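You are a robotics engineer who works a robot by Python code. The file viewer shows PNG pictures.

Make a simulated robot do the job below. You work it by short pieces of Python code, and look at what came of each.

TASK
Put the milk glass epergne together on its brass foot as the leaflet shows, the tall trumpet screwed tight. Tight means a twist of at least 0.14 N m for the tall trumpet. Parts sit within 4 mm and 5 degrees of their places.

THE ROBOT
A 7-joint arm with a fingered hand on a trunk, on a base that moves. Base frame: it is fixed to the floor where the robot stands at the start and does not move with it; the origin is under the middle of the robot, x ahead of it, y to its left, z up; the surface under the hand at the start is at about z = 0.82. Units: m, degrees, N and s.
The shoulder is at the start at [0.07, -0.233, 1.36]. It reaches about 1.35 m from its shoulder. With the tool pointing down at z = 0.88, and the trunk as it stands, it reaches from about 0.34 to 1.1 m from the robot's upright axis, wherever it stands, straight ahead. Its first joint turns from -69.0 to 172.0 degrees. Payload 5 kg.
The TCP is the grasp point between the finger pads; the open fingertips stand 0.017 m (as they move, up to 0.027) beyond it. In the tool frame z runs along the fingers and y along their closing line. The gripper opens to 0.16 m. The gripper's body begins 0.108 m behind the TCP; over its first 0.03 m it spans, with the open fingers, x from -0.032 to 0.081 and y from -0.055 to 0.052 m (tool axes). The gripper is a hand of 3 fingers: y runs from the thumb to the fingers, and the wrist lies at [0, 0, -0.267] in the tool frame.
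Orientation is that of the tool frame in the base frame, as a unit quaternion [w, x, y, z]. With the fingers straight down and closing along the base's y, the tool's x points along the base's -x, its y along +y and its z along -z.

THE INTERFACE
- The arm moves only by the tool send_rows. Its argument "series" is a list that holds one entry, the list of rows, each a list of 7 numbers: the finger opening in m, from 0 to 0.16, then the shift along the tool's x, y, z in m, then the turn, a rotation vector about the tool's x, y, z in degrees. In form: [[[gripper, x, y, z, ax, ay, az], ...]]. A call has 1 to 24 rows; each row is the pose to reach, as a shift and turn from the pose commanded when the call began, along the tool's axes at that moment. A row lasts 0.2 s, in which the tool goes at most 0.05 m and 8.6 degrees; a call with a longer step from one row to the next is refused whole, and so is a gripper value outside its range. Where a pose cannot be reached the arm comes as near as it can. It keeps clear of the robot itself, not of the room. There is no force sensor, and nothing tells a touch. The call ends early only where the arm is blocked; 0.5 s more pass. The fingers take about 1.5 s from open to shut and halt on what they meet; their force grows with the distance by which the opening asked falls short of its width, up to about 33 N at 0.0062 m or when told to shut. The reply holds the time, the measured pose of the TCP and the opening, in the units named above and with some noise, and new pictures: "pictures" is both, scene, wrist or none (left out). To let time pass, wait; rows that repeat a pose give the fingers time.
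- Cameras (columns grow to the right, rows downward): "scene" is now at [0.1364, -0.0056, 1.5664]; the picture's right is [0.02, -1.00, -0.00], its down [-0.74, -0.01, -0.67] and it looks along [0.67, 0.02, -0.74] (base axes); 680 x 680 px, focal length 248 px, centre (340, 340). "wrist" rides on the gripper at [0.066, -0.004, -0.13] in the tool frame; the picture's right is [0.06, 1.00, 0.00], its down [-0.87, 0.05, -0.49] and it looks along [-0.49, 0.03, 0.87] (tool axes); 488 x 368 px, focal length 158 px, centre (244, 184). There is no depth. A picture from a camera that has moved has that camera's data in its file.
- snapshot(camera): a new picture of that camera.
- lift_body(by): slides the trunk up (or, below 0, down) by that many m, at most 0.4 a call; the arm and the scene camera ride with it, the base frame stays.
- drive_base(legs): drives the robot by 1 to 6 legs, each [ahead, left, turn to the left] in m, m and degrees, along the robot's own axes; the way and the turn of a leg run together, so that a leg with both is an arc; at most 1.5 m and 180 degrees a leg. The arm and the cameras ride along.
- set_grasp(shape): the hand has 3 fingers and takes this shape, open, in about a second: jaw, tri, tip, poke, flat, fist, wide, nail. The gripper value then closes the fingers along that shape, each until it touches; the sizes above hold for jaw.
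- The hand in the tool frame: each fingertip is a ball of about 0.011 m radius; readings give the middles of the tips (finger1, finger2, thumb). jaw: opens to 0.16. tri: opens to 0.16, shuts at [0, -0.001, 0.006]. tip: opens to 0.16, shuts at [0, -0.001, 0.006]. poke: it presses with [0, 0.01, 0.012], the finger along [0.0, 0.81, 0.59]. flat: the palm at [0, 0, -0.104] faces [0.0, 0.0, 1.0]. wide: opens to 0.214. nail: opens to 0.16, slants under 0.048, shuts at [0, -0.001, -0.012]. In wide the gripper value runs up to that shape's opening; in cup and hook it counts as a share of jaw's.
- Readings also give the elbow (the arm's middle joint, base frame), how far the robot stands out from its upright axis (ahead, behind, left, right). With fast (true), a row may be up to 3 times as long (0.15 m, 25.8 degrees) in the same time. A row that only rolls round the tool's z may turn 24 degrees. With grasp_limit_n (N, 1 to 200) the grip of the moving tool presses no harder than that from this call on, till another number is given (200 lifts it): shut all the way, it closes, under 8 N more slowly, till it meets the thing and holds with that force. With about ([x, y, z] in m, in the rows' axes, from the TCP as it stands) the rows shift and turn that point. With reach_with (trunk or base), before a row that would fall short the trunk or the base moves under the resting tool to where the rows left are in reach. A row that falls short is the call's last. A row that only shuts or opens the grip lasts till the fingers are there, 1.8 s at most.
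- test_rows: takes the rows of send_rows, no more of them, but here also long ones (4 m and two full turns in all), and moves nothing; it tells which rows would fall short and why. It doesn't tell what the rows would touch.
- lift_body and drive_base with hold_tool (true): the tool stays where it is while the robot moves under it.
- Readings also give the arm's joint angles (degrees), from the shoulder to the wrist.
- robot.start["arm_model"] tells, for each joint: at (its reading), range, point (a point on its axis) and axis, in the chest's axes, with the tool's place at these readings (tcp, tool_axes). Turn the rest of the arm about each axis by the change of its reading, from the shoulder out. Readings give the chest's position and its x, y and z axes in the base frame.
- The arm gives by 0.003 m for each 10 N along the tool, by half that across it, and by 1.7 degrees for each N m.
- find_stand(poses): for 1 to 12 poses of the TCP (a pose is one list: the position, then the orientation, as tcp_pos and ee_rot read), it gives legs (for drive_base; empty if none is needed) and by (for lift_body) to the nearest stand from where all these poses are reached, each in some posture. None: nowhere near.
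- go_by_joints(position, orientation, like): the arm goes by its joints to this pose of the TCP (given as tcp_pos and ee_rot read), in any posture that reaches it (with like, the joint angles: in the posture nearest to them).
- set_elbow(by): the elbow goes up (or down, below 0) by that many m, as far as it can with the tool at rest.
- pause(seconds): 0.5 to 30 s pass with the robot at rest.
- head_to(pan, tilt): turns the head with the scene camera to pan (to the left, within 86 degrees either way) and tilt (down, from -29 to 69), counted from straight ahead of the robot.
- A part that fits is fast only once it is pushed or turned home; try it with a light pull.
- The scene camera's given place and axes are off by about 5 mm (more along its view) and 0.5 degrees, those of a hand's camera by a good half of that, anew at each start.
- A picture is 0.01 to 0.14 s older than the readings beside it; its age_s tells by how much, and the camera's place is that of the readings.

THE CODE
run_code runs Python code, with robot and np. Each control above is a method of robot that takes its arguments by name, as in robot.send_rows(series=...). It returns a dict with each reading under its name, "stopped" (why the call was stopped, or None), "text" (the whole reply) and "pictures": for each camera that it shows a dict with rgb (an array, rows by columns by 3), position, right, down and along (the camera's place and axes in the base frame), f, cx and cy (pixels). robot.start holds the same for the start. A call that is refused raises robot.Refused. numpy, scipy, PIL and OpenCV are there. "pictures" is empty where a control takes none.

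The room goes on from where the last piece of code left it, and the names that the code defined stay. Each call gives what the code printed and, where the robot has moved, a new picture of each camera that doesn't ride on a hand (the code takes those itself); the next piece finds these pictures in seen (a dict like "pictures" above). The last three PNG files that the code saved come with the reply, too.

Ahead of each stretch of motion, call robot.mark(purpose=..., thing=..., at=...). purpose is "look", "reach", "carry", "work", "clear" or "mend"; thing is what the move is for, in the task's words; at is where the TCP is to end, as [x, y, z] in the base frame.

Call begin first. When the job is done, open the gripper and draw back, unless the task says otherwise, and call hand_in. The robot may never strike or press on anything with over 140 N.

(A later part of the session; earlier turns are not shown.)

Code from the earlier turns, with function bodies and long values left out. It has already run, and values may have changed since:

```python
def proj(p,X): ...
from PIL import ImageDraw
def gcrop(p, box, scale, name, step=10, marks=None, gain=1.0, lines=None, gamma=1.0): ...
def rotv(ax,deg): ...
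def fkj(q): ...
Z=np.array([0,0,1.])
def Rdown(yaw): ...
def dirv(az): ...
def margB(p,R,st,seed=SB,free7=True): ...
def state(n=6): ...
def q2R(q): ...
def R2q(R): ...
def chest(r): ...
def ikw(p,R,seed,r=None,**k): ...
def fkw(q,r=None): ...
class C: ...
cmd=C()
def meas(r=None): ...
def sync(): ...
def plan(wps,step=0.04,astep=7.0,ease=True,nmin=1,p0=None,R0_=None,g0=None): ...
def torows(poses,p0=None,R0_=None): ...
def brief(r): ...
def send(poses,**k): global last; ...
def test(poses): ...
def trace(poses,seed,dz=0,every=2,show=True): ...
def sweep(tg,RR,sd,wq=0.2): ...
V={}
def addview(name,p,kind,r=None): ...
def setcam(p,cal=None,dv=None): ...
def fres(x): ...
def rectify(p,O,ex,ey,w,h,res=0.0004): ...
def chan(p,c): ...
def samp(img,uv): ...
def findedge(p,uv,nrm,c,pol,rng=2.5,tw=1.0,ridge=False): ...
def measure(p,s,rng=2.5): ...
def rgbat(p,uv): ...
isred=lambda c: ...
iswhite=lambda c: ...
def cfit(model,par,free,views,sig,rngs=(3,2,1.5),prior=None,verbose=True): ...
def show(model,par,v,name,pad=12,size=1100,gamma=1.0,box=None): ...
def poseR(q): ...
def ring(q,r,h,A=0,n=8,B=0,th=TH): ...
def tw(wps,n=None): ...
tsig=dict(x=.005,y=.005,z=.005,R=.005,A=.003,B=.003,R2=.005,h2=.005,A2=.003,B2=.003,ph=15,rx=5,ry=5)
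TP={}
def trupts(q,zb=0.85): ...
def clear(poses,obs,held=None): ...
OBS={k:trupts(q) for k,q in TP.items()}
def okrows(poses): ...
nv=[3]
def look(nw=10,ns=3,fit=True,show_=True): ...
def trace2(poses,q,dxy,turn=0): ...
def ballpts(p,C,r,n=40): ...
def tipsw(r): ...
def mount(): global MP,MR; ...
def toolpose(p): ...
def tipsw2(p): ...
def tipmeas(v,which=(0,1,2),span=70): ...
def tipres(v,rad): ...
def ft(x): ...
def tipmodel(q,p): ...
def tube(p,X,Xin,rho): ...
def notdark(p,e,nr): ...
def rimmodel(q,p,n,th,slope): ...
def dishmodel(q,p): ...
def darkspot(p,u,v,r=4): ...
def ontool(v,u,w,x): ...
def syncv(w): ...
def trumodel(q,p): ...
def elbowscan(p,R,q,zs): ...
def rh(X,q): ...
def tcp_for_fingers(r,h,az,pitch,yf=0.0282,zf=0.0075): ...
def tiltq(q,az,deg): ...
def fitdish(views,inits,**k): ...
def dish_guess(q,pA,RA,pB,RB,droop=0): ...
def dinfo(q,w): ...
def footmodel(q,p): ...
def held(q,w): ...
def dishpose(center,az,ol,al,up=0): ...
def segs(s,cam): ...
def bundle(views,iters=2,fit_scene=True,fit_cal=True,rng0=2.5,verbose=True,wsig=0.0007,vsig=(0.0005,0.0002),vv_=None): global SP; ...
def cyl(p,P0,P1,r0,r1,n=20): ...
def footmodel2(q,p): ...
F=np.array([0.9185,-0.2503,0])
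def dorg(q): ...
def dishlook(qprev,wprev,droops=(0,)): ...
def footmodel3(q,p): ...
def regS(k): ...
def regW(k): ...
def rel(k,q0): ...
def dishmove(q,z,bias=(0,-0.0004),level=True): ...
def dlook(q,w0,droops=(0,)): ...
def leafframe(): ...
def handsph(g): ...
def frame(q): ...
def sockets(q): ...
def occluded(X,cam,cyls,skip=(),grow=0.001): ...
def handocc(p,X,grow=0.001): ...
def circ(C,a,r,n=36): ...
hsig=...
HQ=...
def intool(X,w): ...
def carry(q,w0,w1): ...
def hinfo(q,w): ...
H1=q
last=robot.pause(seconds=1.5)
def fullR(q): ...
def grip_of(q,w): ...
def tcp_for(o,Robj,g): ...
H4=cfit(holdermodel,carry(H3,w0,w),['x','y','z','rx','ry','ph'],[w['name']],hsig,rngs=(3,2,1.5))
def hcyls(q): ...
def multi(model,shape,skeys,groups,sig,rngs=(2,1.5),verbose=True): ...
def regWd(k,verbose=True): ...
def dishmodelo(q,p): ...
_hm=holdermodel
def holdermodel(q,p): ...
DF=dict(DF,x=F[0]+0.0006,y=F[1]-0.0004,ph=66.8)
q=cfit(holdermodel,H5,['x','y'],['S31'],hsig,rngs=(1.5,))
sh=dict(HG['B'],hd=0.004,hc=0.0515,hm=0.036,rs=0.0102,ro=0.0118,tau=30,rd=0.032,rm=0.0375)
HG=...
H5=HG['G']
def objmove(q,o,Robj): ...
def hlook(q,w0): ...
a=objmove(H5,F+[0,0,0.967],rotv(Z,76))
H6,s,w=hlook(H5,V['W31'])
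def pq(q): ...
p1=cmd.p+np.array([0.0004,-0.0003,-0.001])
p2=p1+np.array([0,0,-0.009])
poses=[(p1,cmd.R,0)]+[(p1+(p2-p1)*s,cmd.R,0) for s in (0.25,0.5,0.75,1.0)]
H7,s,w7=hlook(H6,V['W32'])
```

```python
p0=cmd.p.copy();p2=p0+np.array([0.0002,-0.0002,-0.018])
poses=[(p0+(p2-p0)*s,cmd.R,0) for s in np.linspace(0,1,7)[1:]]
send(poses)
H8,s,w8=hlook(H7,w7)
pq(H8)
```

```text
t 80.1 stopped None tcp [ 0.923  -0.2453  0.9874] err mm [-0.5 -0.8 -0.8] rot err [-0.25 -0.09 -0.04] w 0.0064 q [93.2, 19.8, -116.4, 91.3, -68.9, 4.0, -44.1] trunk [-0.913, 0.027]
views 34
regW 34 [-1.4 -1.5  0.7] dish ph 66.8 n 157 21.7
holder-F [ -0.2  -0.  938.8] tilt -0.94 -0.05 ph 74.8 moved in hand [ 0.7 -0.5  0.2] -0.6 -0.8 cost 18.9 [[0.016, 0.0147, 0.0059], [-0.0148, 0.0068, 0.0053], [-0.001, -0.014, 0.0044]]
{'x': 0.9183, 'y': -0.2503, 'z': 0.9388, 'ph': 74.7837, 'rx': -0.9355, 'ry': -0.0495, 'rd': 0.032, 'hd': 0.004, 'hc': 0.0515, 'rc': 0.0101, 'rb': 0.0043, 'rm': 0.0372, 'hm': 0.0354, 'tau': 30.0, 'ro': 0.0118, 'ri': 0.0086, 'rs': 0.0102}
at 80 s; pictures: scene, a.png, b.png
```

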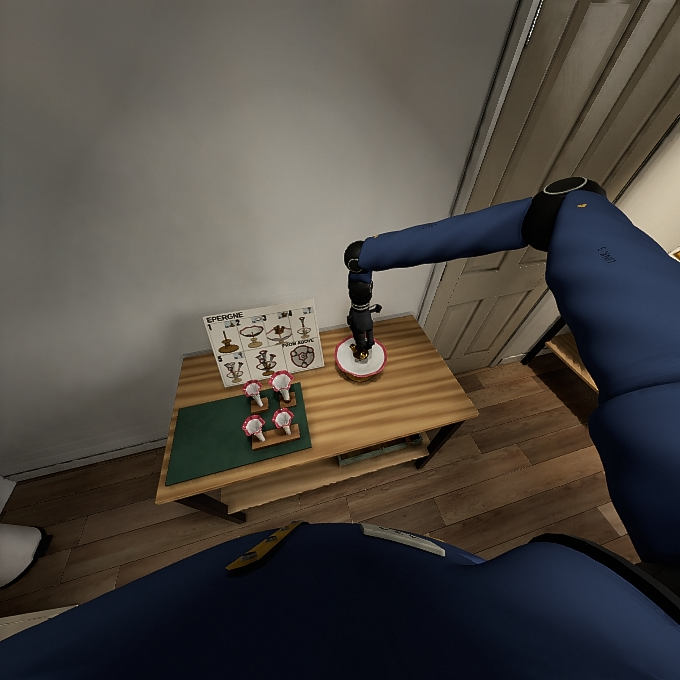

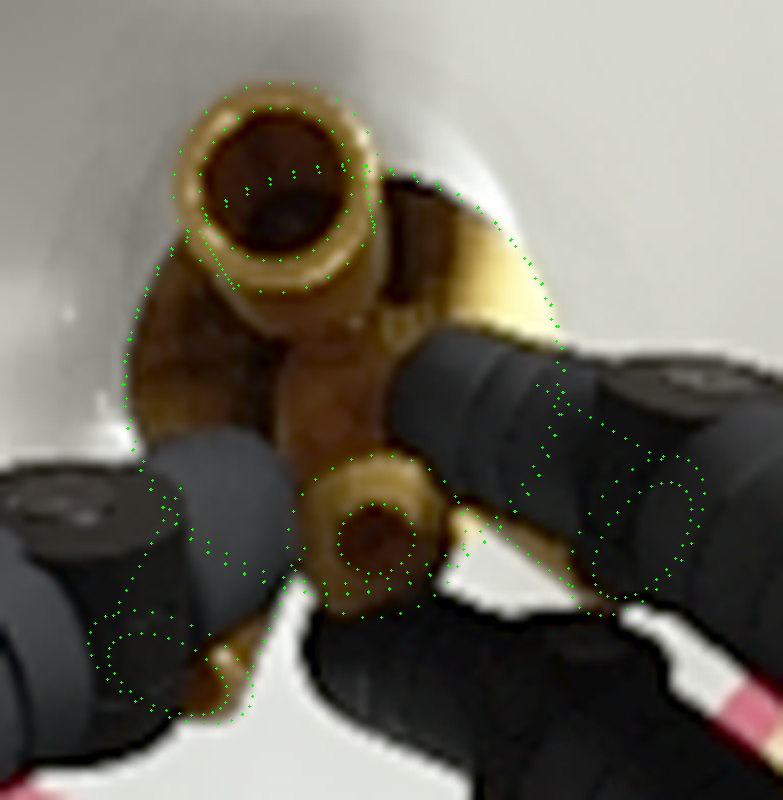

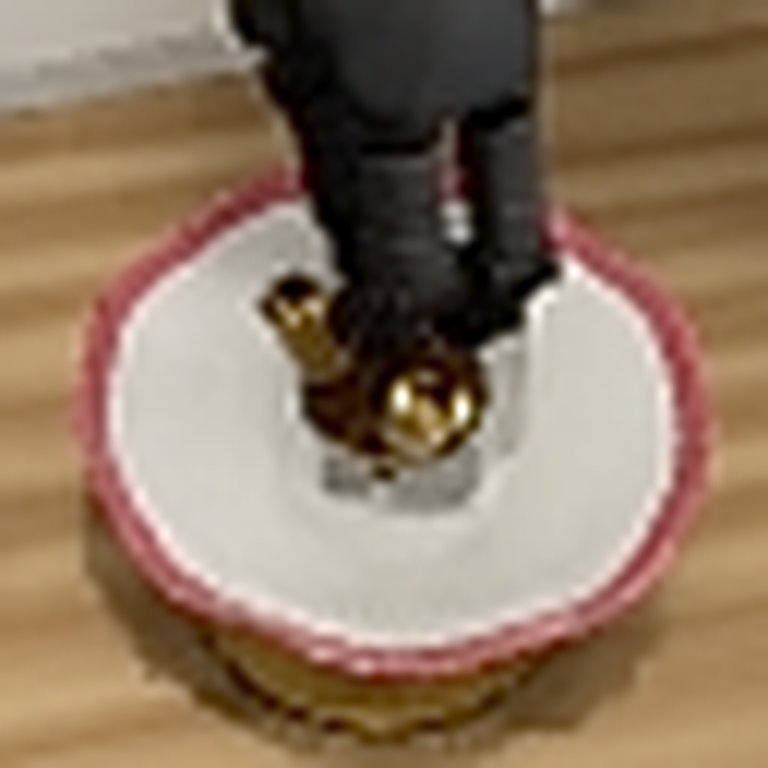

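```python
p0=cmd.p.copy();p2=p0+np.array([0.0001,0,-0.039])
poses=[(p0+(p2-p0)*s,cmd.R,0) for s in np.linspace(0,1,10)[1:]]
send(poses)
H9,s,w9=hlook(H8,w8)
pq(H9)
```

```text
t 82.2 stopped None tcp [ 0.9244 -0.2466  0.9498] err mm [ 0.8 -2.1  0.6] rot err [-0.25 -0.09 -0.04] w 0.0064 q [90.0, 19.0, -117.3, 88.7, -67.0, 2.0, -45.5] trunk [-0.913, 0.027]
views 35
regW 35 [-1.  -0.8  0.3] dish ph 67.1 n 164 20.7
holder-F [ -0.7   0.6 898.4] tilt 0.21 1.19 ph 73.9 moved in hand [-1.1  1.  -1. ] 1.1 1.2 cost 17.8 [[0.016, 0.0147, 0.0059], [-0.0148, 0.0068, 0.0053], [-0.0007, -0.0144, 0.0041]]
{'x': 0.9178, 'y': -0.2497, 'z': 0.8984, 'ph': 73.8578, 'rx': 0.2118, 'ry': 1.1913, 'rd': 0.032, 'hd': 0.004, 'hc': 0.0515, 'rc': 0.0101, 'rb': 0.0043, 'rm': 0.0372, 'hm': 0.0354, 'tau': 30.0, 'ro': 0.0118, 'ri': 0.0086, 'rs': 0.0102}
at 82 s; pictures: scene, a.png, b.png
```

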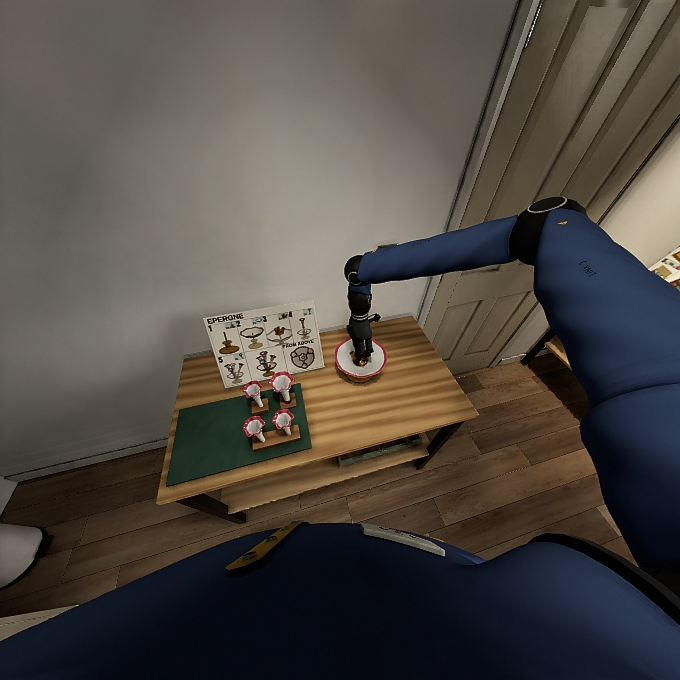

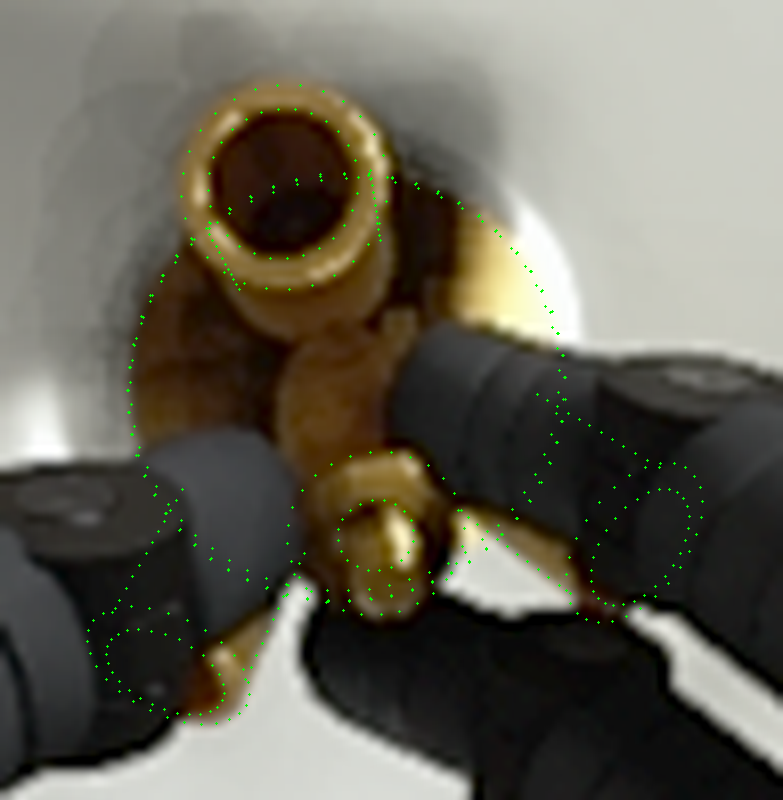

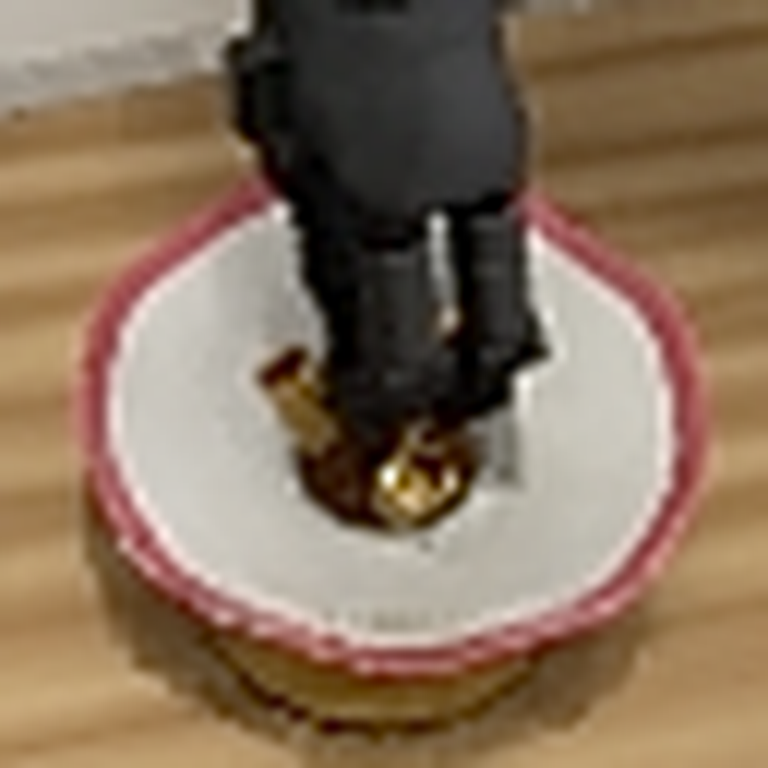

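```python
p0=cmd.p.copy();R0=cmd.R.copy()
poses=[]
for s_ in (0.3,0.6,0.85,1.0):
    Rl=rotv(Z,1.5*min(1,s_/0.6));c=np.array([F[0],F[1],0])
    poses.append((c+Rl@(p0-c)+np.array([0,0,-0.0065*s_]),Rl@R0,0))
send(poses)
H10,s,w10=hlook(H9,w9)
pq(H10)
```

```text
t 83.2 stopped None tcp [ 0.923  -0.2448  0.9451] err mm [-0.4 -0.5  2.4] rot err [-0.2  -0.04  0.36] w 0.0068 q [89.8, 18.8, -117.6, 88.5, -66.6, 1.8, -47.3] trunk [-0.913, 0.027]
views 36
regW 36 [-2.3 -0.1  1.1] dish ph 67.0 n 160 22.5
holder-F [  0.2   1.1 895.1] tilt 1.71 -1.55 ph 75.5 moved in hand [1.  0.3 0.6] 1.5 -2.7 cost 16.6 [[0.0142, 0.0148, 0.0059], [-0.0145, 0.006, 0.004], [-0.0007, -0.0144, 0.0041]]
{'x': 0.9187, 'y': -0.2492, 'z': 0.8951, 'ph': 75.5085, 'rx': 1.7138, 'ry': -1.5493, 'rd': 0.032, 'hd': 0.004, 'hc': 0.0515, 'rc': 0.0101, 'rb': 0.0043, 'rm': 0.0372, 'hm': 0.0354, 'tau': 30.0, 'ro': 0.0118, 'ri': 0.0086, 'rs': 0.0102}
at 83 s; pictures: scene, a.png, b.png
```

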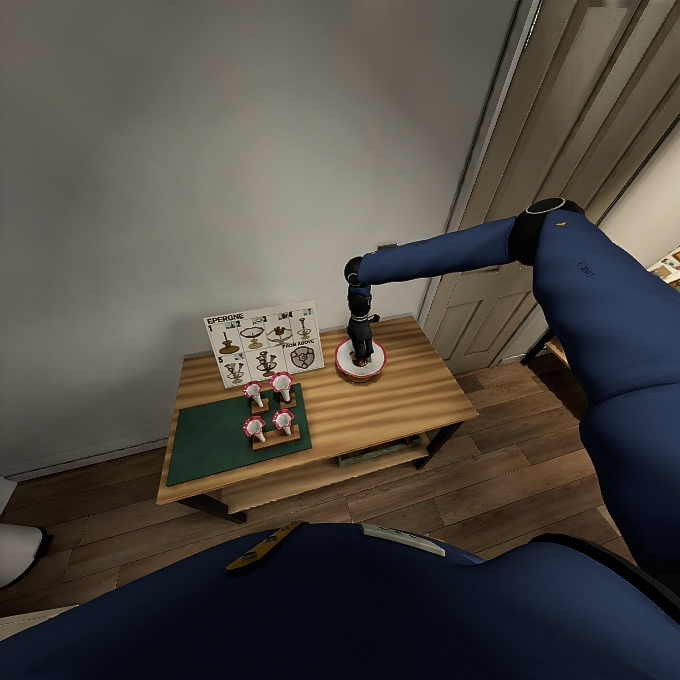

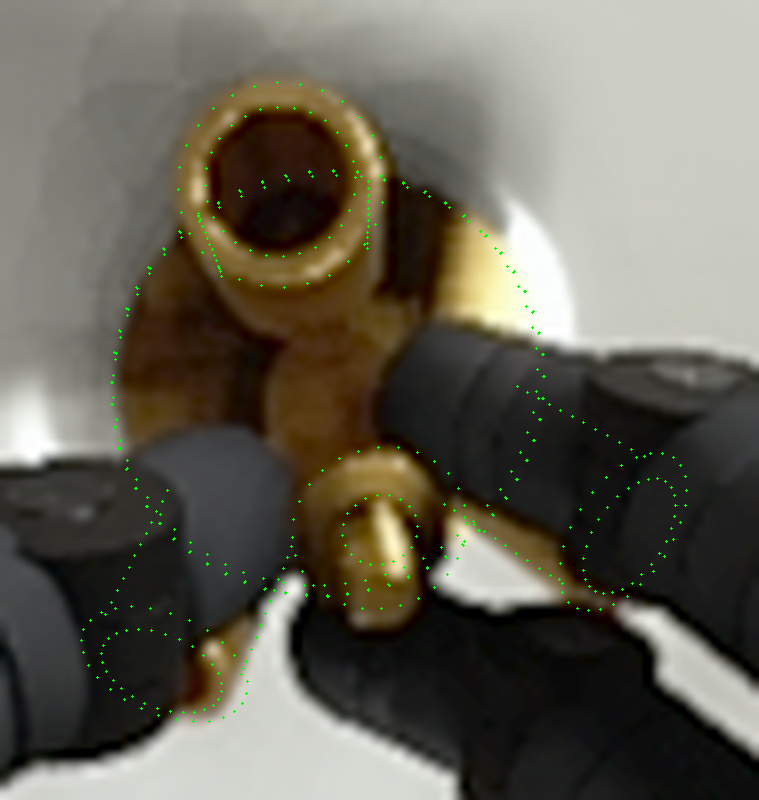

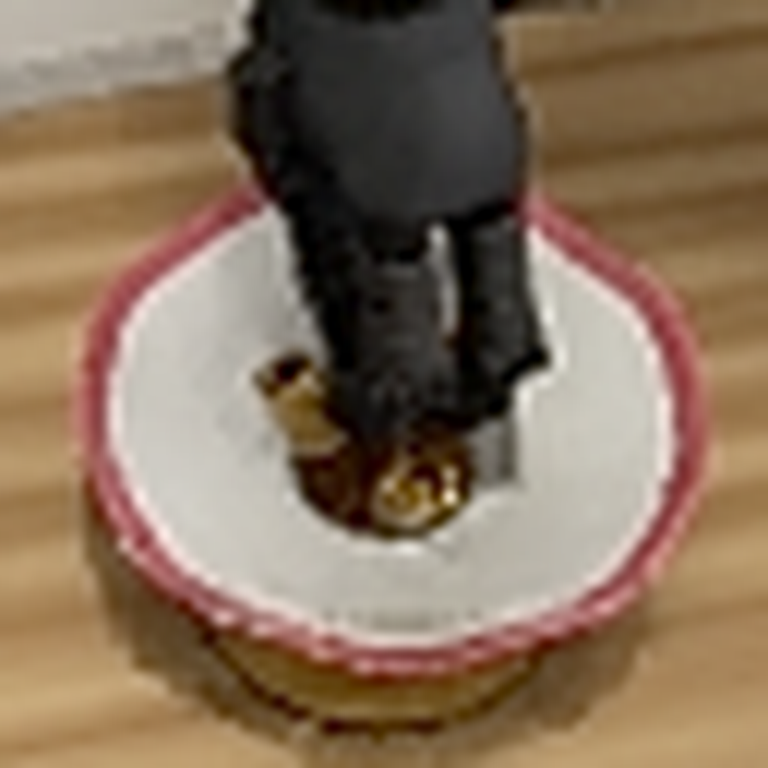

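```python
print({k:{a:round(float(b),4) for a,b in v.items() if not a.startswith('_')} for k,v in TP.items()})
from PIL import Image
for k in V:
    if k[0]=='W':
        v=V[k];X=np.array([0.7574,0.0329,0.92]);d=X-v['position'];
        if d@v['along']>0.05:
            u,vv=proj(v,X)
            if 0<u<488 and 0<vv<368: print(k,np.round([u,vv]),round(np.linalg.norm(d),3),'elev',round(np.degrees(np.arcsin(-d[2]/np.linalg.norm(d)))))
```

```text
{'T1': {'x': 0.6251, 'y': 0.0053, 'z': 0.9755, 'R': 0.0287, 'A': 0.003, 'B': -0.002, 'R2': 0.0227, 'h2': -0.007, 'A2': 0.0025, 'B2': -0.0015, 'ph': 16.0022, 'h': 0.0, 'rho': 0.0031, 'rx': 0.0, 'ry': 0.0}, 'T2': {'x': 0.6002, 'y': 0.092, 'z': 0.9738, 'R': 0.0295, 'A': 0.0022, 'B': -0.0023, 'R2': 0.0224, 'h2': -0.0054, 'A2': 0.0025, 'B2': -0.0014, 'ph': 16.1609, 'h': 0.0, 'rho': 0.0022, 'rx': 0.0, 'ry': 0.0}, 'T3': {'x': 0.7299, 'y': 0.1288, 'z': 0.9739, 'R': 0.0298, 'A': 0.0025, 'B': -0.0014, 'R2': 0.0227, 'h2': -0.0055, 'A2': 0.0021, 'B2': -0.0011, 'ph': 16.0045, 'h': 0.0, 'rho': 0.0023, 'rx': 0.0, 'ry': 0.0}, 'TT': {'x': 0.7574, 'y': 0.0329, 'z': 0.9815, 'R': 0.0371, 'A': 0.0027, 'B': -0.0025, 'R2': 0.0299, 'h2': -0.0062, 'A2': 0.0017, 'B2': -0.0013, 'ph': 17.2763, 'h': 0.0, 'rho': 0.0038, 'rx': 0.0, 'ry': 0.0}}
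W0 [380. 198.] 0.575 elev 39
W1 [482. 146.] 0.662 elev 33
W2 [416. 132.] 0.76 elev 43
W3 [249. 126.] 0.392 elev 51
W14 [304. 170.] 0.368 elev 32
W15 [249. 188.] 0.565 elev 15
W16 [243. 188.] 0.561 elev 13
W17 [239. 189.] 0.555 elev 11
W18 [227. 190.] 0.551 elev 5
W19 [239. 188.] 0.555 elev 11
W20 [231. 189.] 0.553 elev 11
W21 [228. 190.] 0.55 elev 10
W22 [221. 191.] 0.545 elev 8
W23 [213. 192.] 0.543 elev 5
W24 [211. 193.] 0.542 elev 4
W25 [332. 346.] 0.663 elev 14
W31 [244. 277.] 0.46 elev 33
W32 [245. 279.] 0.449 elev 31
W33 [245. 284.] 0.445 elev 30
W34 [246. 292.] 0.436 elev 28
W35 [247. 312.] 0.42 elev 23
W36 [243. 314.] 0.418 elev 22
at 83 s; pictures: none, as the robot has not moved
```

```python
def cropat(k,X,half,scale,gamma=1.0):
    v=V[k];u,w_=proj(v,np.array(X));H,W=v['rgb'].shape[:2]
    box=(int(u-half),int(w_-half),int(u+half),int(w_+half))
    gcrop(v,box,scale,'tmp.png',step=0,gamma=gamma);return Image.open('tmp.png').copy()
def sheet(ims,cols,name):
    w_,h_=ims[0].size;rows=(len(ims)+cols-1)//cols;S=Image.new('RGB',(w_*cols,h_*rows))
    for i,m in enumerate(ims): S.paste(m,((i%cols)*w_,(i//cols)*h_))
    S.save(name)
sheet([cropat(k,[0.7574,0.0329,0.915],42,6) for k in ['W14','W3','W35','W36','W31','W0']],3,'a.png')
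for k in V:
    if k[0]=='W':
        v=V[k];X=np.array([0.90,0.12,0.96]);d=X-v['position']
        if d@v['along']>0.05:
            u,vv=proj(v,X)
            if 0<u<488 and 0<vv<368: print(k,np.round([u,vv]),round(np.linalg.norm(d),3))
gcrop(V['S36'],(195,290,335,400),9,'b.png',step=0)
```

```text
W0 [396. 246.] 0.68
W2 [427. 179.] 0.826
W3 [194.  83.] 0.466
W14 [267. 120.] 0.455
W15 [230. 147.] 0.616
W16 [225. 147.] 0.613
W17 [220. 147.] 0.61
W18 [211. 148.] 0.61
W19 [220. 147.] 0.611
W20 [211. 148.] 0.607
W21 [207. 148.] 0.605
W22 [201. 148.] 0.602
W23 [193. 149.] 0.602
W24 [191. 150.] 0.602
W31 [171. 300.] 0.471
W32 [169. 306.] 0.461
W33 [168. 311.] 0.457
W34 [165. 321.] 0.45
W35 [156. 348.] 0.438
W36 [149. 351.] 0.436
at 83 s; pictures: tmp.png, a.png, b.png
```

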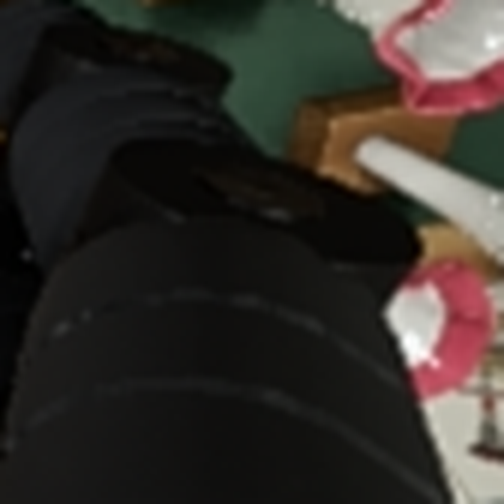

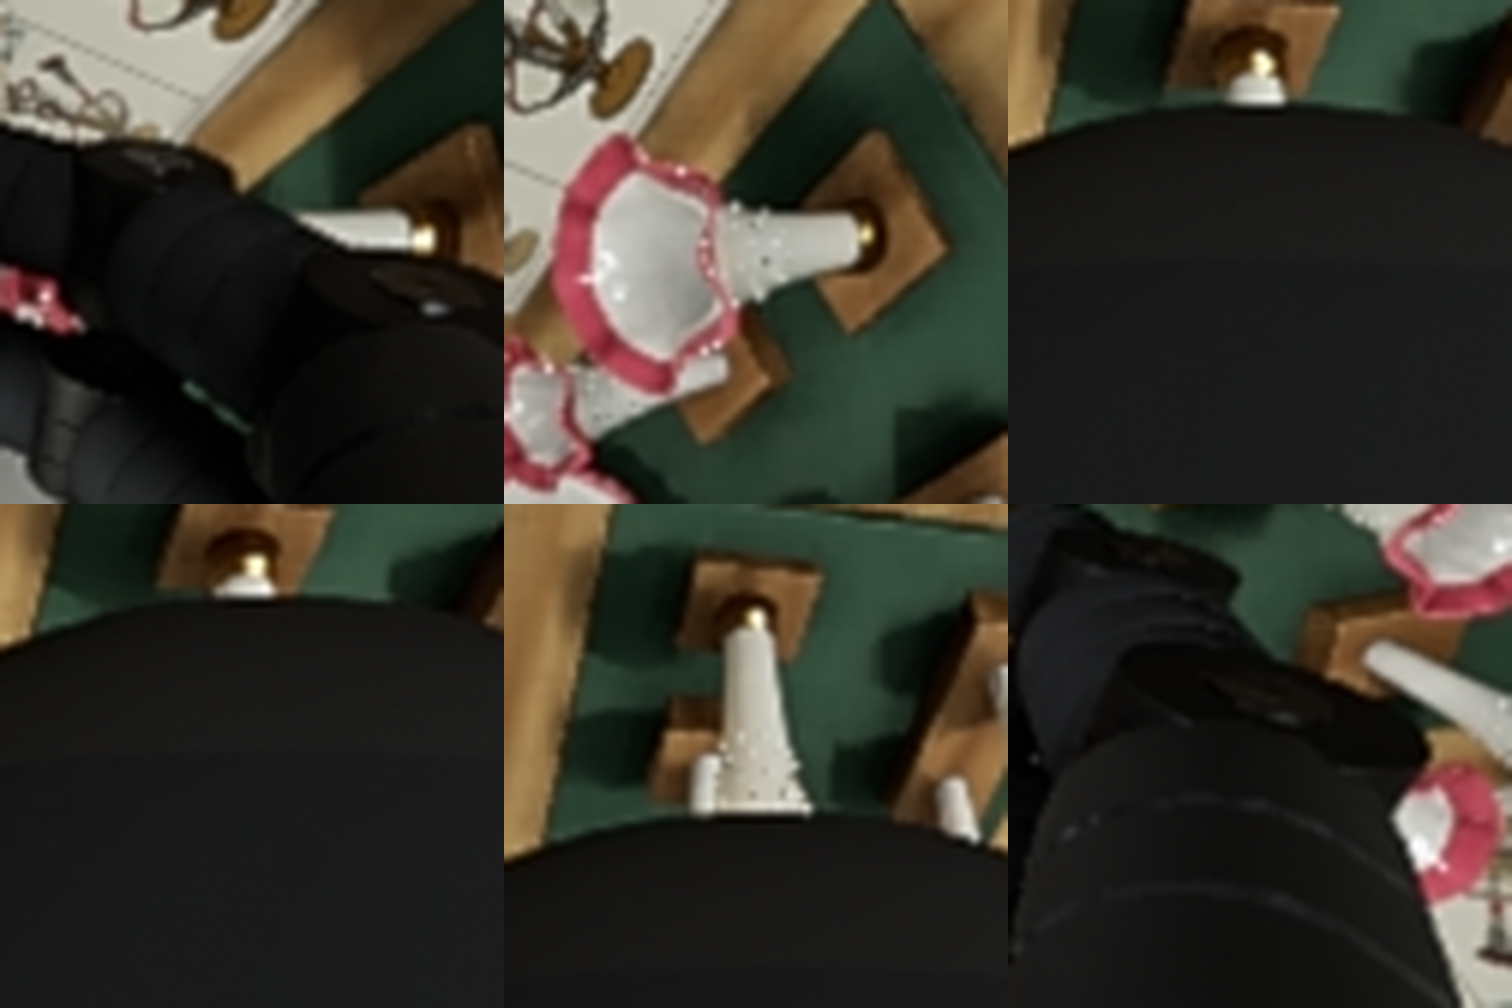

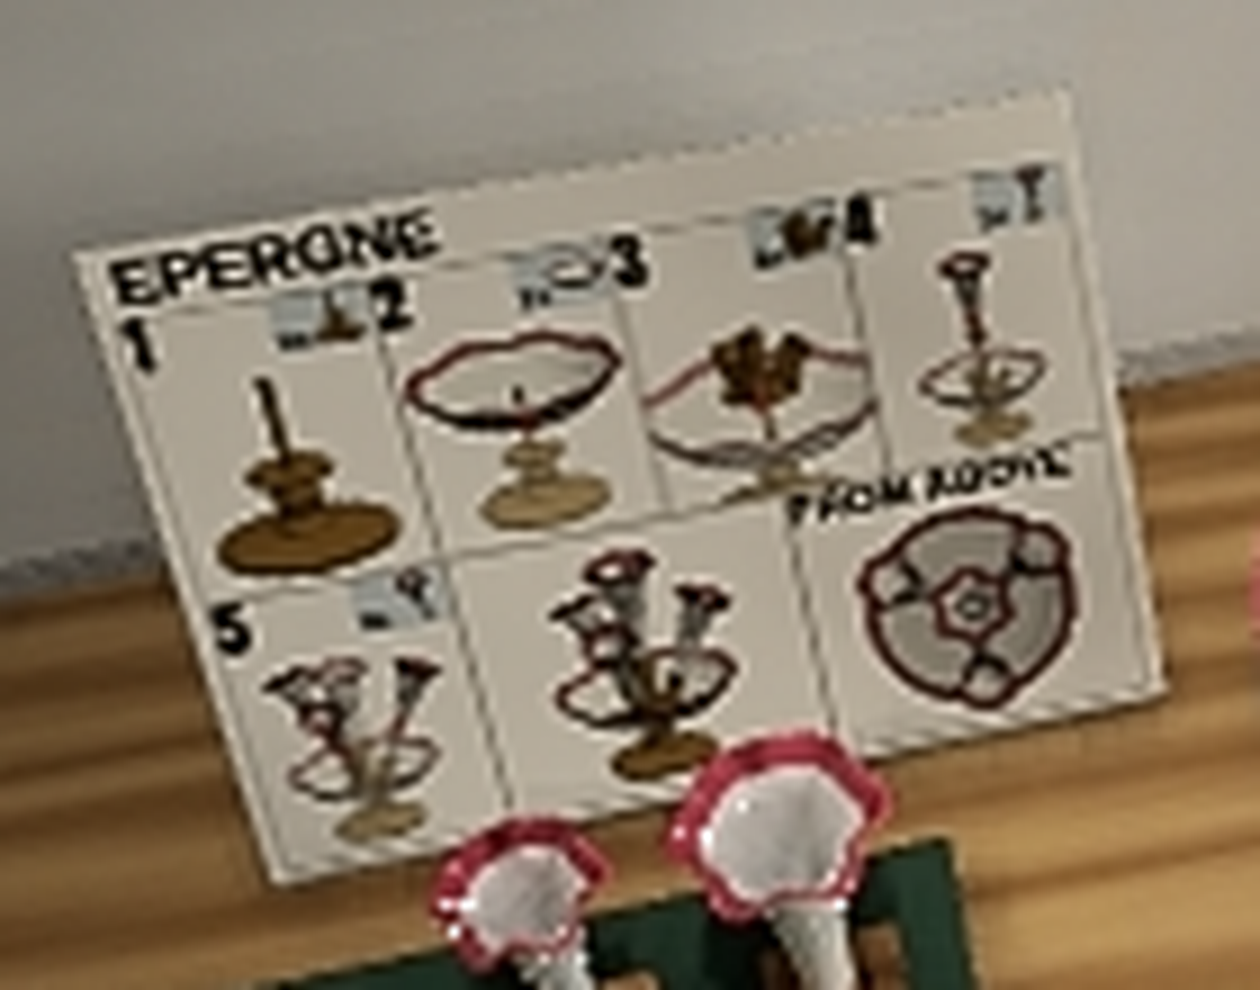

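```python
import cv2
def rect(k,c,z0=0.82,z1=1.0,half=0.05,res=0.0002,gamma=0.8,axis=None,grid=True):
    v=V[k];c=np.array([c[0],c[1],0.]);d=c-v['position'];d[2]=0;d/=np.linalg.norm(d);e=np.cross(d,Z)
    a=np.arange(-half,half,res);z=np.arange(z1,z0,-res);A,Zz=np.meshgrid(a,z)
    X=c+A[...,None]*e+Zz[...,None]*Z
    uv=proj(v,X.reshape(-1,3)).reshape(A.shape+(2,)).astype(np.float32)-0.5
    im=cv2.remap(v['rgb'].astype(np.float32),uv[...,0],uv[...,1],cv2.INTER_CUBIC)
    im=Image.fromarray(np.clip(255*(np.clip(im,0,255)/255)**gamma,0,255).astype(np.uint8));dr=ImageDraw.Draw(im)
    if grid:
        for zz in np.arange(np.ceil(z0*100)/100,z1,0.01):
            y=(z1-zz)/res;dr.text((2,y-5),'%.2f'%zz,fill=(0,255,255))
            for aa in np.arange(-0.04,0.041,0.01): x=(aa+half)/res;dr.ellipse([x-1,y-1,x+1,y+1],fill=(0,0,255))
    dr.text((200,2),k,fill=(255,255,0))
    return im
c=(0.7574,0.0329)
sheet([rect(k,c) for k in ['W31','W3','S36']],3,'a.png')
for nm in ['T1','T2','T3']:
  for k in V:
    if k[0]=='W':
        v=V[k];X=np.array([TP[nm]['x'],TP[nm]['y'],0.92]);d=X-v['position'];
        if d@v['along']>0.05 and np.linalg.norm(d)<0.36:
            u,vv=proj(v,X)
            if 0<u<488 and 0<vv<368: print(nm,k,np.round([u,vv]),round(np.linalg.norm(d),3),'elev',round(np.degrees(np.arcsin(-d[2]/np.linalg.norm(d)))))
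```

```text
T1 W4 [434.  19.] 0.314 elev 75
T2 W4 [346.  89.] 0.31 elev 78
T2 W13 [439. 168.] 0.22 elev 62
T3 W4 [298.  15.] 0.36 elev 58
T3 W7 [164.   9.] 0.274 elev 11
T3 W13 [383.  52.] 0.27 elev 46
at 83 s; pictures: a.png
```

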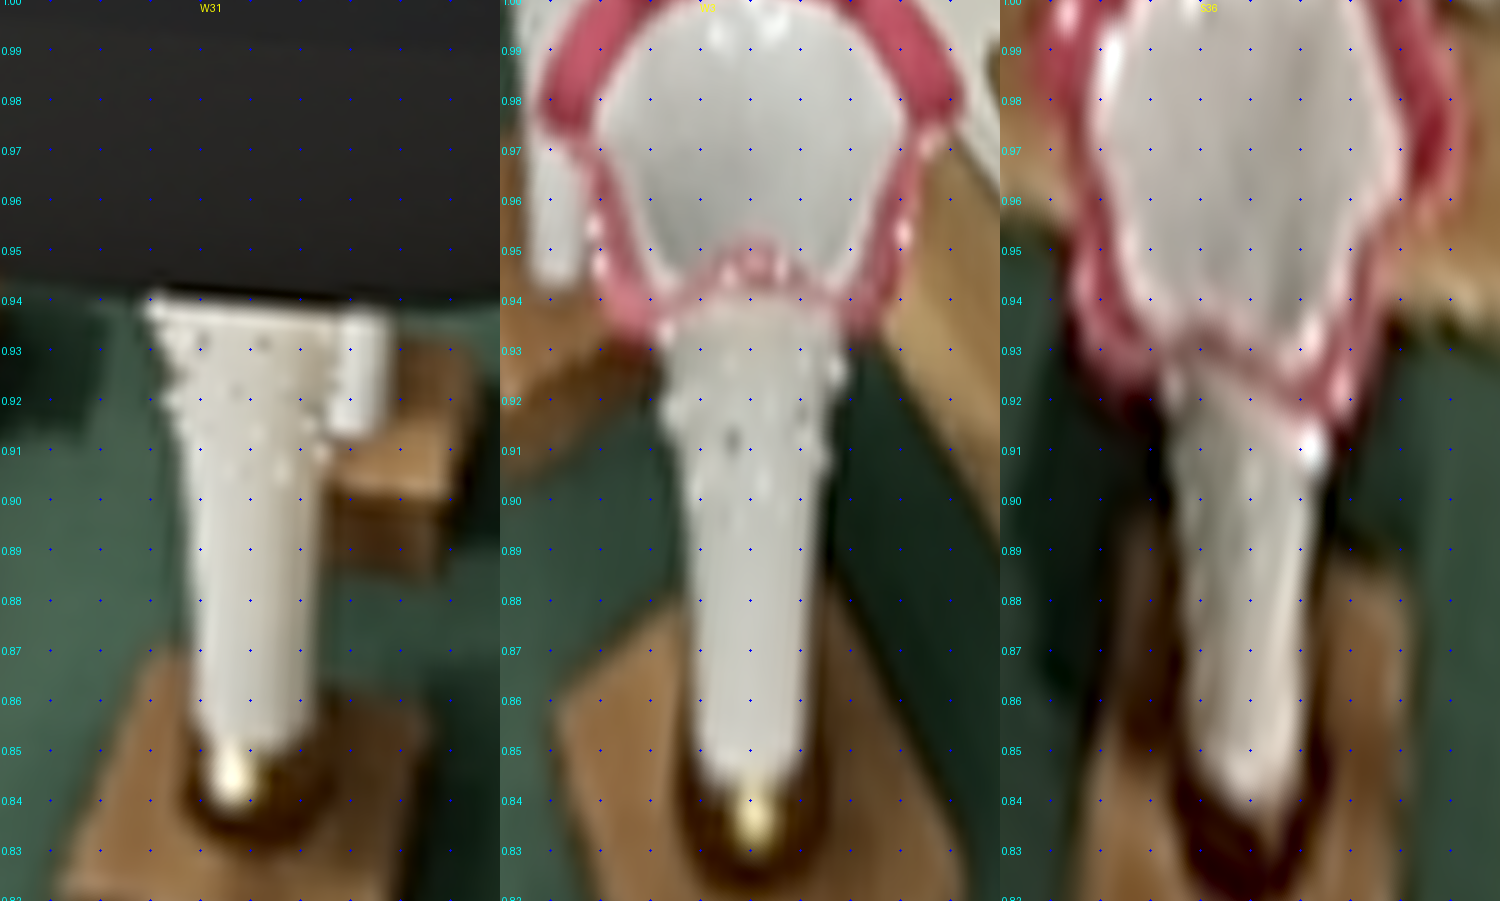

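```python
robot.mark(purpose='clear',thing='holder',at=list(np.round(cmd.p+[0,0,0.075],3)))
p0=cmd.p.copy();R0=cmd.R.copy()
poses=[(p0+[0,0,0.001],R0,0.012),(p0+[0,0,0.001],R0,0.022),(p0+[0,0,0.002],R0,0.024)]
Rup=Rdown(120)
poses+=plan([(p0+[0,0,0.03],R0,0.026),(np.array([0.9195,-0.247,1.02]),Rup,0.06)],step=0.018,p0=poses[-1][0],R0_=R0,g0=0.024)
for p,R,g in poses: print(np.round(p,4),round(g,3))
print(okrows(poses))
send(poses,grasp_limit_n=16)
s,w=look();regS(nv[0]);regWd(nv[0])
q0=dict(H10);q0.update(rx=0,ry=0,x=F[0],y=F[1])
HS=cfit(holdermodel,q0,['x','y','z','rx','ry','ph'],[w['name'],s['name']],hsig,rngs=(2,1.5,1.25));pq(HS)
show(holdermodel,HS,w['name'],'a.png',gamma=0.6,pad=10,size=800)
```

```text
[ 0.9234 -0.2443  0.9437] 0.012
[ 0.9234 -0.2443  0.9437] 0.022
[ 0.9234 -0.2443  0.9447] 0.024
[ 0.9234 -0.2443  0.9544] 0.025
[ 0.9234 -0.2443  0.9704] 0.026
[ 0.923  -0.2446  0.9864] 0.036
[ 0.9217 -0.2455  1.0024] 0.047
[ 0.9202 -0.2465  1.0144] 0.056
[ 0.9195 -0.247   1.02  ] 0.06
OK
t 86.0 stopped None tcp [ 0.9198 -0.2488  1.0186] err mm [ 0.3 -1.8 -1.4] rot err [ 0.11  0.2  -0.  ] w 0.0591 q [94.3, 23.4, -115.1, 96.1, -66.4, 1.3, -47.5] trunk [-0.913, 0.027]
views 37
regW 37 [-1.4 -0.1  0.8] dish ph 67.3 n 175 24.1
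x=0.9186(0.0002) y=-0.2507(0.0003) z=0.8960(0.0005) rx=0.3253(0.3531) ry=-0.9316(0.3044) ph=76.7574(0.2055) cost 37.8
  W37/bore:17 0.68/0.54 W37/top:12 -0.34/0.29 W37/df:7 -0.06/0.20 W37/dn:4 0.11/0.09 W37/i0:20 0.10/0.40 W37/o0:15 0.01/0.35 W37/a0:7 0.24/0.05 W37/i1:12 0.28/0.47 W37/o1:7 -0.25/0.36 W37/a1:5 0.58/0.06 W37/b1:9 0.30/0.14 W37/i2:28 0.03/0.15 W37/dB:6 -0.19/0.31 S37/df:7 0.24/0.17 S37/dn:17 0.37/0.12 S37/o0:14 0.15/0.14 S37/a0:7 0.52/0.15 S37/b0:4 0.51/0.09 S37/o1:7 0.67/0.82 S37/b2:5 -0.76/0.09
{'x': 0.9186, 'y': -0.2507, 'z': 0.896, 'ph': 76.7574, 'rx': 0.3253, 'ry': -0.9316, 'rd': 0.032, 'hd': 0.004, 'hc': 0.0515, 'rc': 0.0101, 'rb': 0.0043, 'rm': 0.0372, 'hm': 0.0354, 'tau': 30.0, 'ro': 0.0118, 'ri': 0.0086, 'rs': 0.0102}
at 86 s; pictures: scene, w.png, a.png
```

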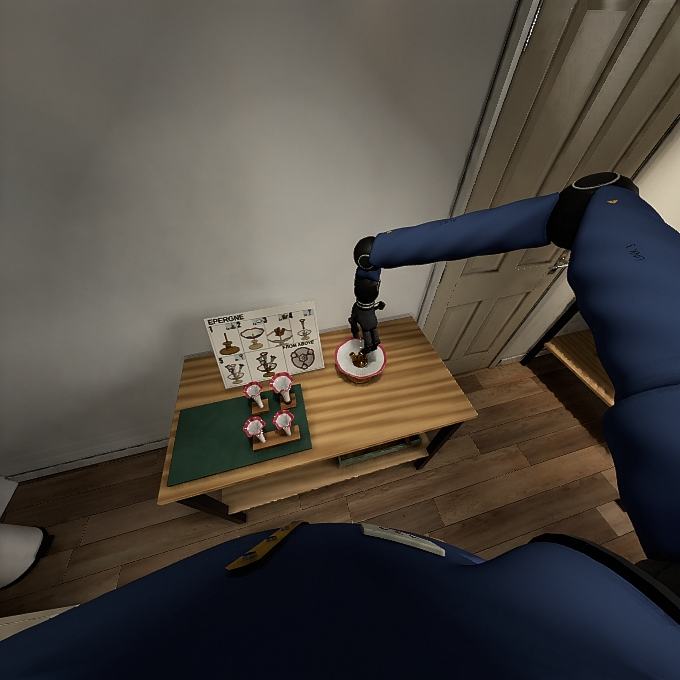

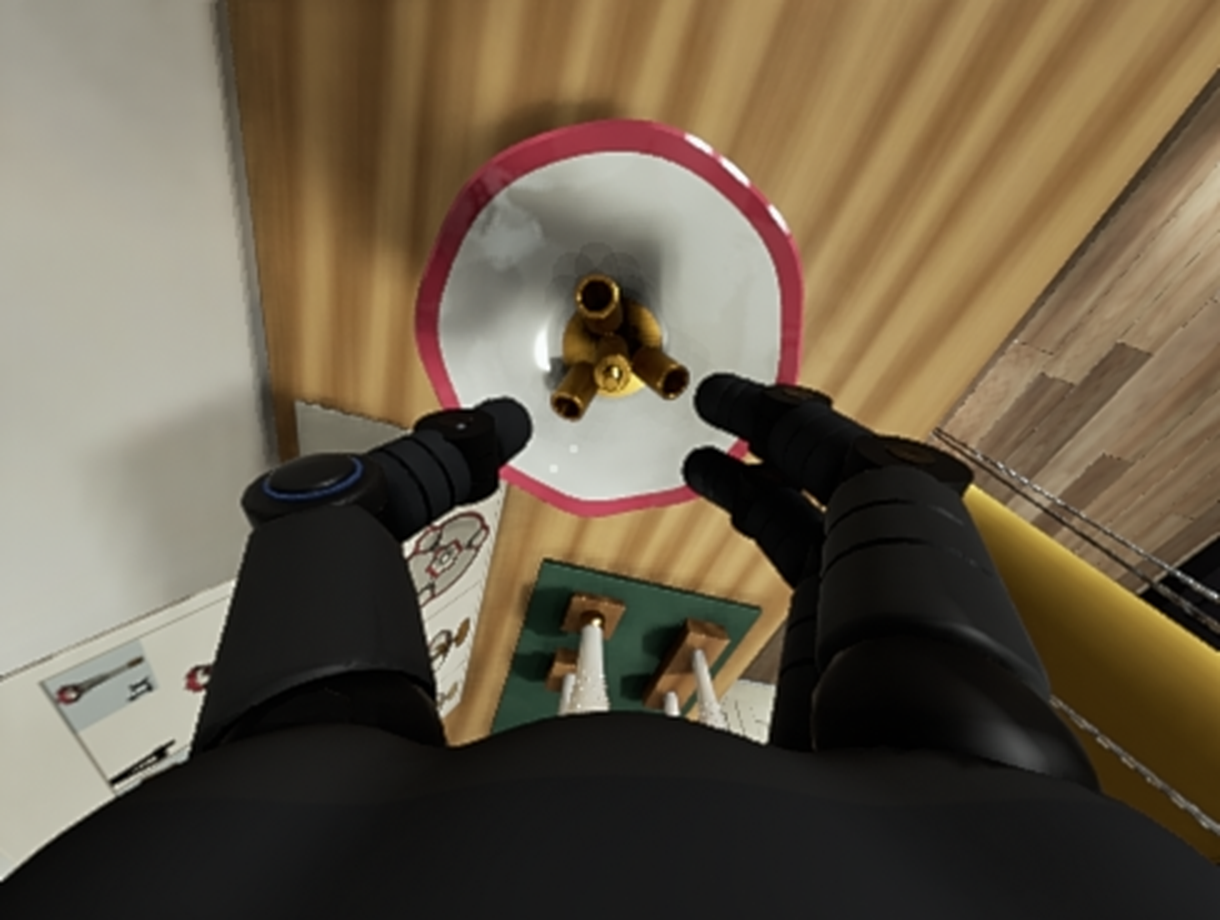

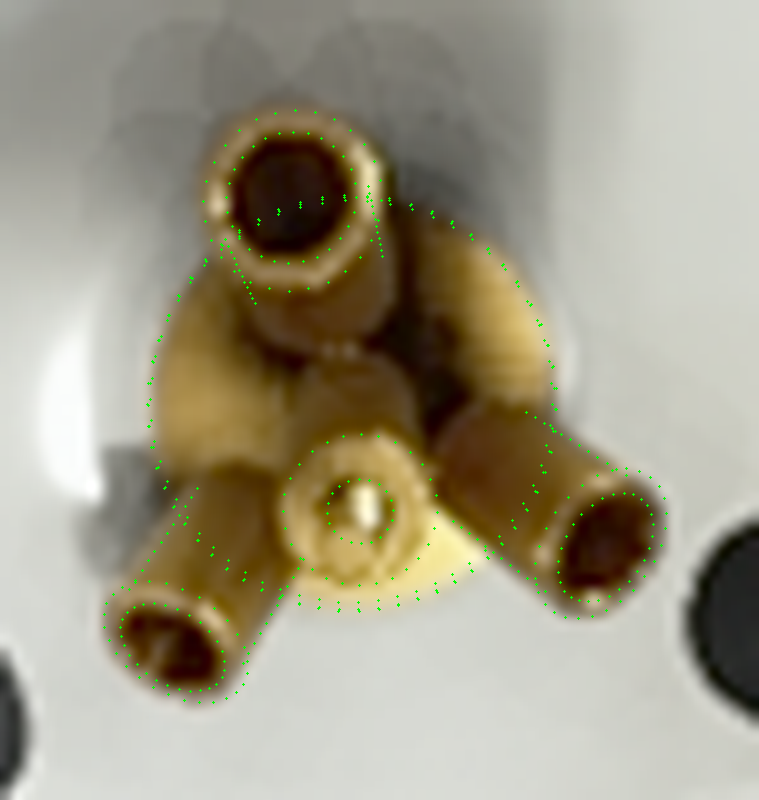

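```python
profT=np.array([(0,0.041),(0.006,0.034),(0.015,0.028),(0.03,0.0225),(0.046,0.019),(0.06,0.016),(0.076,0.0135),(0.09,0.0125),(0.122,0.0115),(0.124,0.015),(0.14,0.015)])
def trupts(c,prof,ph=17,A=0.0027):
    o=[]
    for d in np.arange(0,prof[-1,0],0.003):
        r=np.interp(d,prof[:,0],prof[:,1])
        for a in range(0,360,10):
            k=max(0,1-d/0.015);rr=r-A*k*np.cos(np.radians(6*(a-ph)))
            o.append(np.array(c)+dirv(a)*rr+[0,0,-d+0.0025*k*np.cos(np.radians(6*(a-ph)))])
    return np.array(o)
cT=np.array([0.7574,0.0329,0.9815]);PT=trupts(cT,profT)
for depth in (0.045,0.055,0.06,0.065,0.07):
    r=np.interp(depth,profT[:,0],profT[:,1]);g=r+np.sqrt((r+0.011)**2-0.015**2)-0.011
    h=handsph(g);R=Rdown(137);off=(r+0.011)-(0.012+g/2)
    p=cT+[0,0,-depth+0.007]-R[:,1]*off
    c=h[:,:3]@R.T+p;d=np.linalg.norm(c[:,None]-PT[None],axis=2).min(1)-h[:,3]
    print(depth,round(g,4),'off',round(off,4),'f1',np.round(d[:12]*1000).astype(int),'th',np.round(d[24:36]*1000).astype(int))
for g in (0.10,0.11,0.12):
    clear([(cT+[0,0,z],Rdown(137),g) for z in np.arange(0.05,-0.06,-0.005)],dict(OBS,TT=PT))
```

```text
0.045 0.0345 off 0.001 f1 [ 2  4  5  6  6  1 -2  2 10 17 27 39] th [ 0  0  1  1 -2 -6 -4  5 14 22 32 44]
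0.055 0.0298 off 0.0012 f1 [ 2  4  5  7  9  8  3  0  3  9 17 29] th [ 0  1  1  2  2  2 -2  1  9 13 23 34]
0.06 0.0274 off 0.0013 f1 [ 1  4  5  7 10  9  6  1  2  4 13 24] th [ 0  1  1  2  3  5  1  1  7  9 18 30]
0.065 0.0257 off 0.0014 f1 [ 1  4  6  8 10 10  9  5  2  1  8 19] th [-1  1  2  3  4  7  6  3  7  5 13 25]
0.07 0.024 off 0.0014 f1 [ 1  4  6  8 11 12 12  8  4 -2  4 14] th [-1  1  2  3  4  8 10  6  8  2  9 20]
{'T1': (0.035, 20), 'T2': (0.096, 21), 'T3': (0.041, 21), 'TT': (0.007, 8), 'leaf': (0.097, 21), 'rod': (0.263, 21), 'dish': (0.179, 21)}
{'T1': (0.033, 14), 'T2': (0.096, 21), 'T3': (0.041, 21), 'TT': (0.01, 21), 'leaf': (0.094, 21), 'rod': (0.263, 21), 'dish': (0.179, 21)}
{'T1': (0.031, 14), 'T2': (0.096, 21), 'T3': (0.041, 21), 'TT': (0.01, 21), 'leaf': (0.091, 21), 'rod': (0.263, 21), 'dish': (0.179, 21)}
at 86 s; pictures: none, as the robot has not moved
```

```python
OBS['TT']=PT
RT=Rdown(137)
pre=cT+[0,0,0.048]
gT=cT+[0,0,-0.056]-RT[:,1]*0.0014
robot.mark(purpose='reach',thing='tall trumpet',at=list(np.round(gT,3)))
poses=plan([(np.array([0.85,-0.125,1.05]),Rdown(128),0.10),(pre+[0.012,-0.02,0.012],Rdown(136),0.11),(pre,RT,0.11)],step=0.04)
clear(poses,OBS);print(okrows(poses),len(poses))
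send(poses)
s,w=look();regS(nv[0])
q=cfit(trumodel,TP['TT'],['x','y','z','ph'],[w['name']],tsig,rngs=(4,2,1.5));pq(q)
print('in tool',intool(dorg(q),w),'tool',toolpose(w)[0])
show(trumodel,q,w['name'],'a.png',size=800)
```

```text
{'T1': (0.048, 9), 'T2': (0.104, 9), 'T3': (0.055, 9), 'TT': (0.032, 9), 'leaf': (0.113, 2), 'rod': (0.05, 0), 'dish': (0.078, 1)}
OK 10
t 89.0 stopped None tcp [0.7571 0.0319 1.0275] err mm [-0.3 -1.  -2. ] rot err [-0.11  0.04  0.08] w 0.1087 q [91.9, -1.0, -110.0, 98.9, -70.0, -1.3, -37.4] trunk [-0.92, 0.02]
views 38
x=0.7571(0.0001) y=0.0345(0.0001) z=0.9815(0.0003) ph=16.7922(0.5771) cost 44.1
  W38/in:65 -0.12/0.22 W38/out:61 0.11/0.67
{'x': 0.7571, 'y': 0.0345, 'z': 0.9815, 'R': 0.0371, 'A': 0.0027, 'B': -0.0025, 'R2': 0.0299, 'h2': -0.0062, 'A2': 0.0017, 'B2': -0.0013, 'ph': 16.7922, 'h': 0.0, 'rho': 0.0038, 'rx': 0.0, 'ry': 0.0}
in tool [-0.0009 -0.003   0.0468] tool [0.7558 0.0318 1.0283]
at 89 s; pictures: scene, w.png, a.png
```

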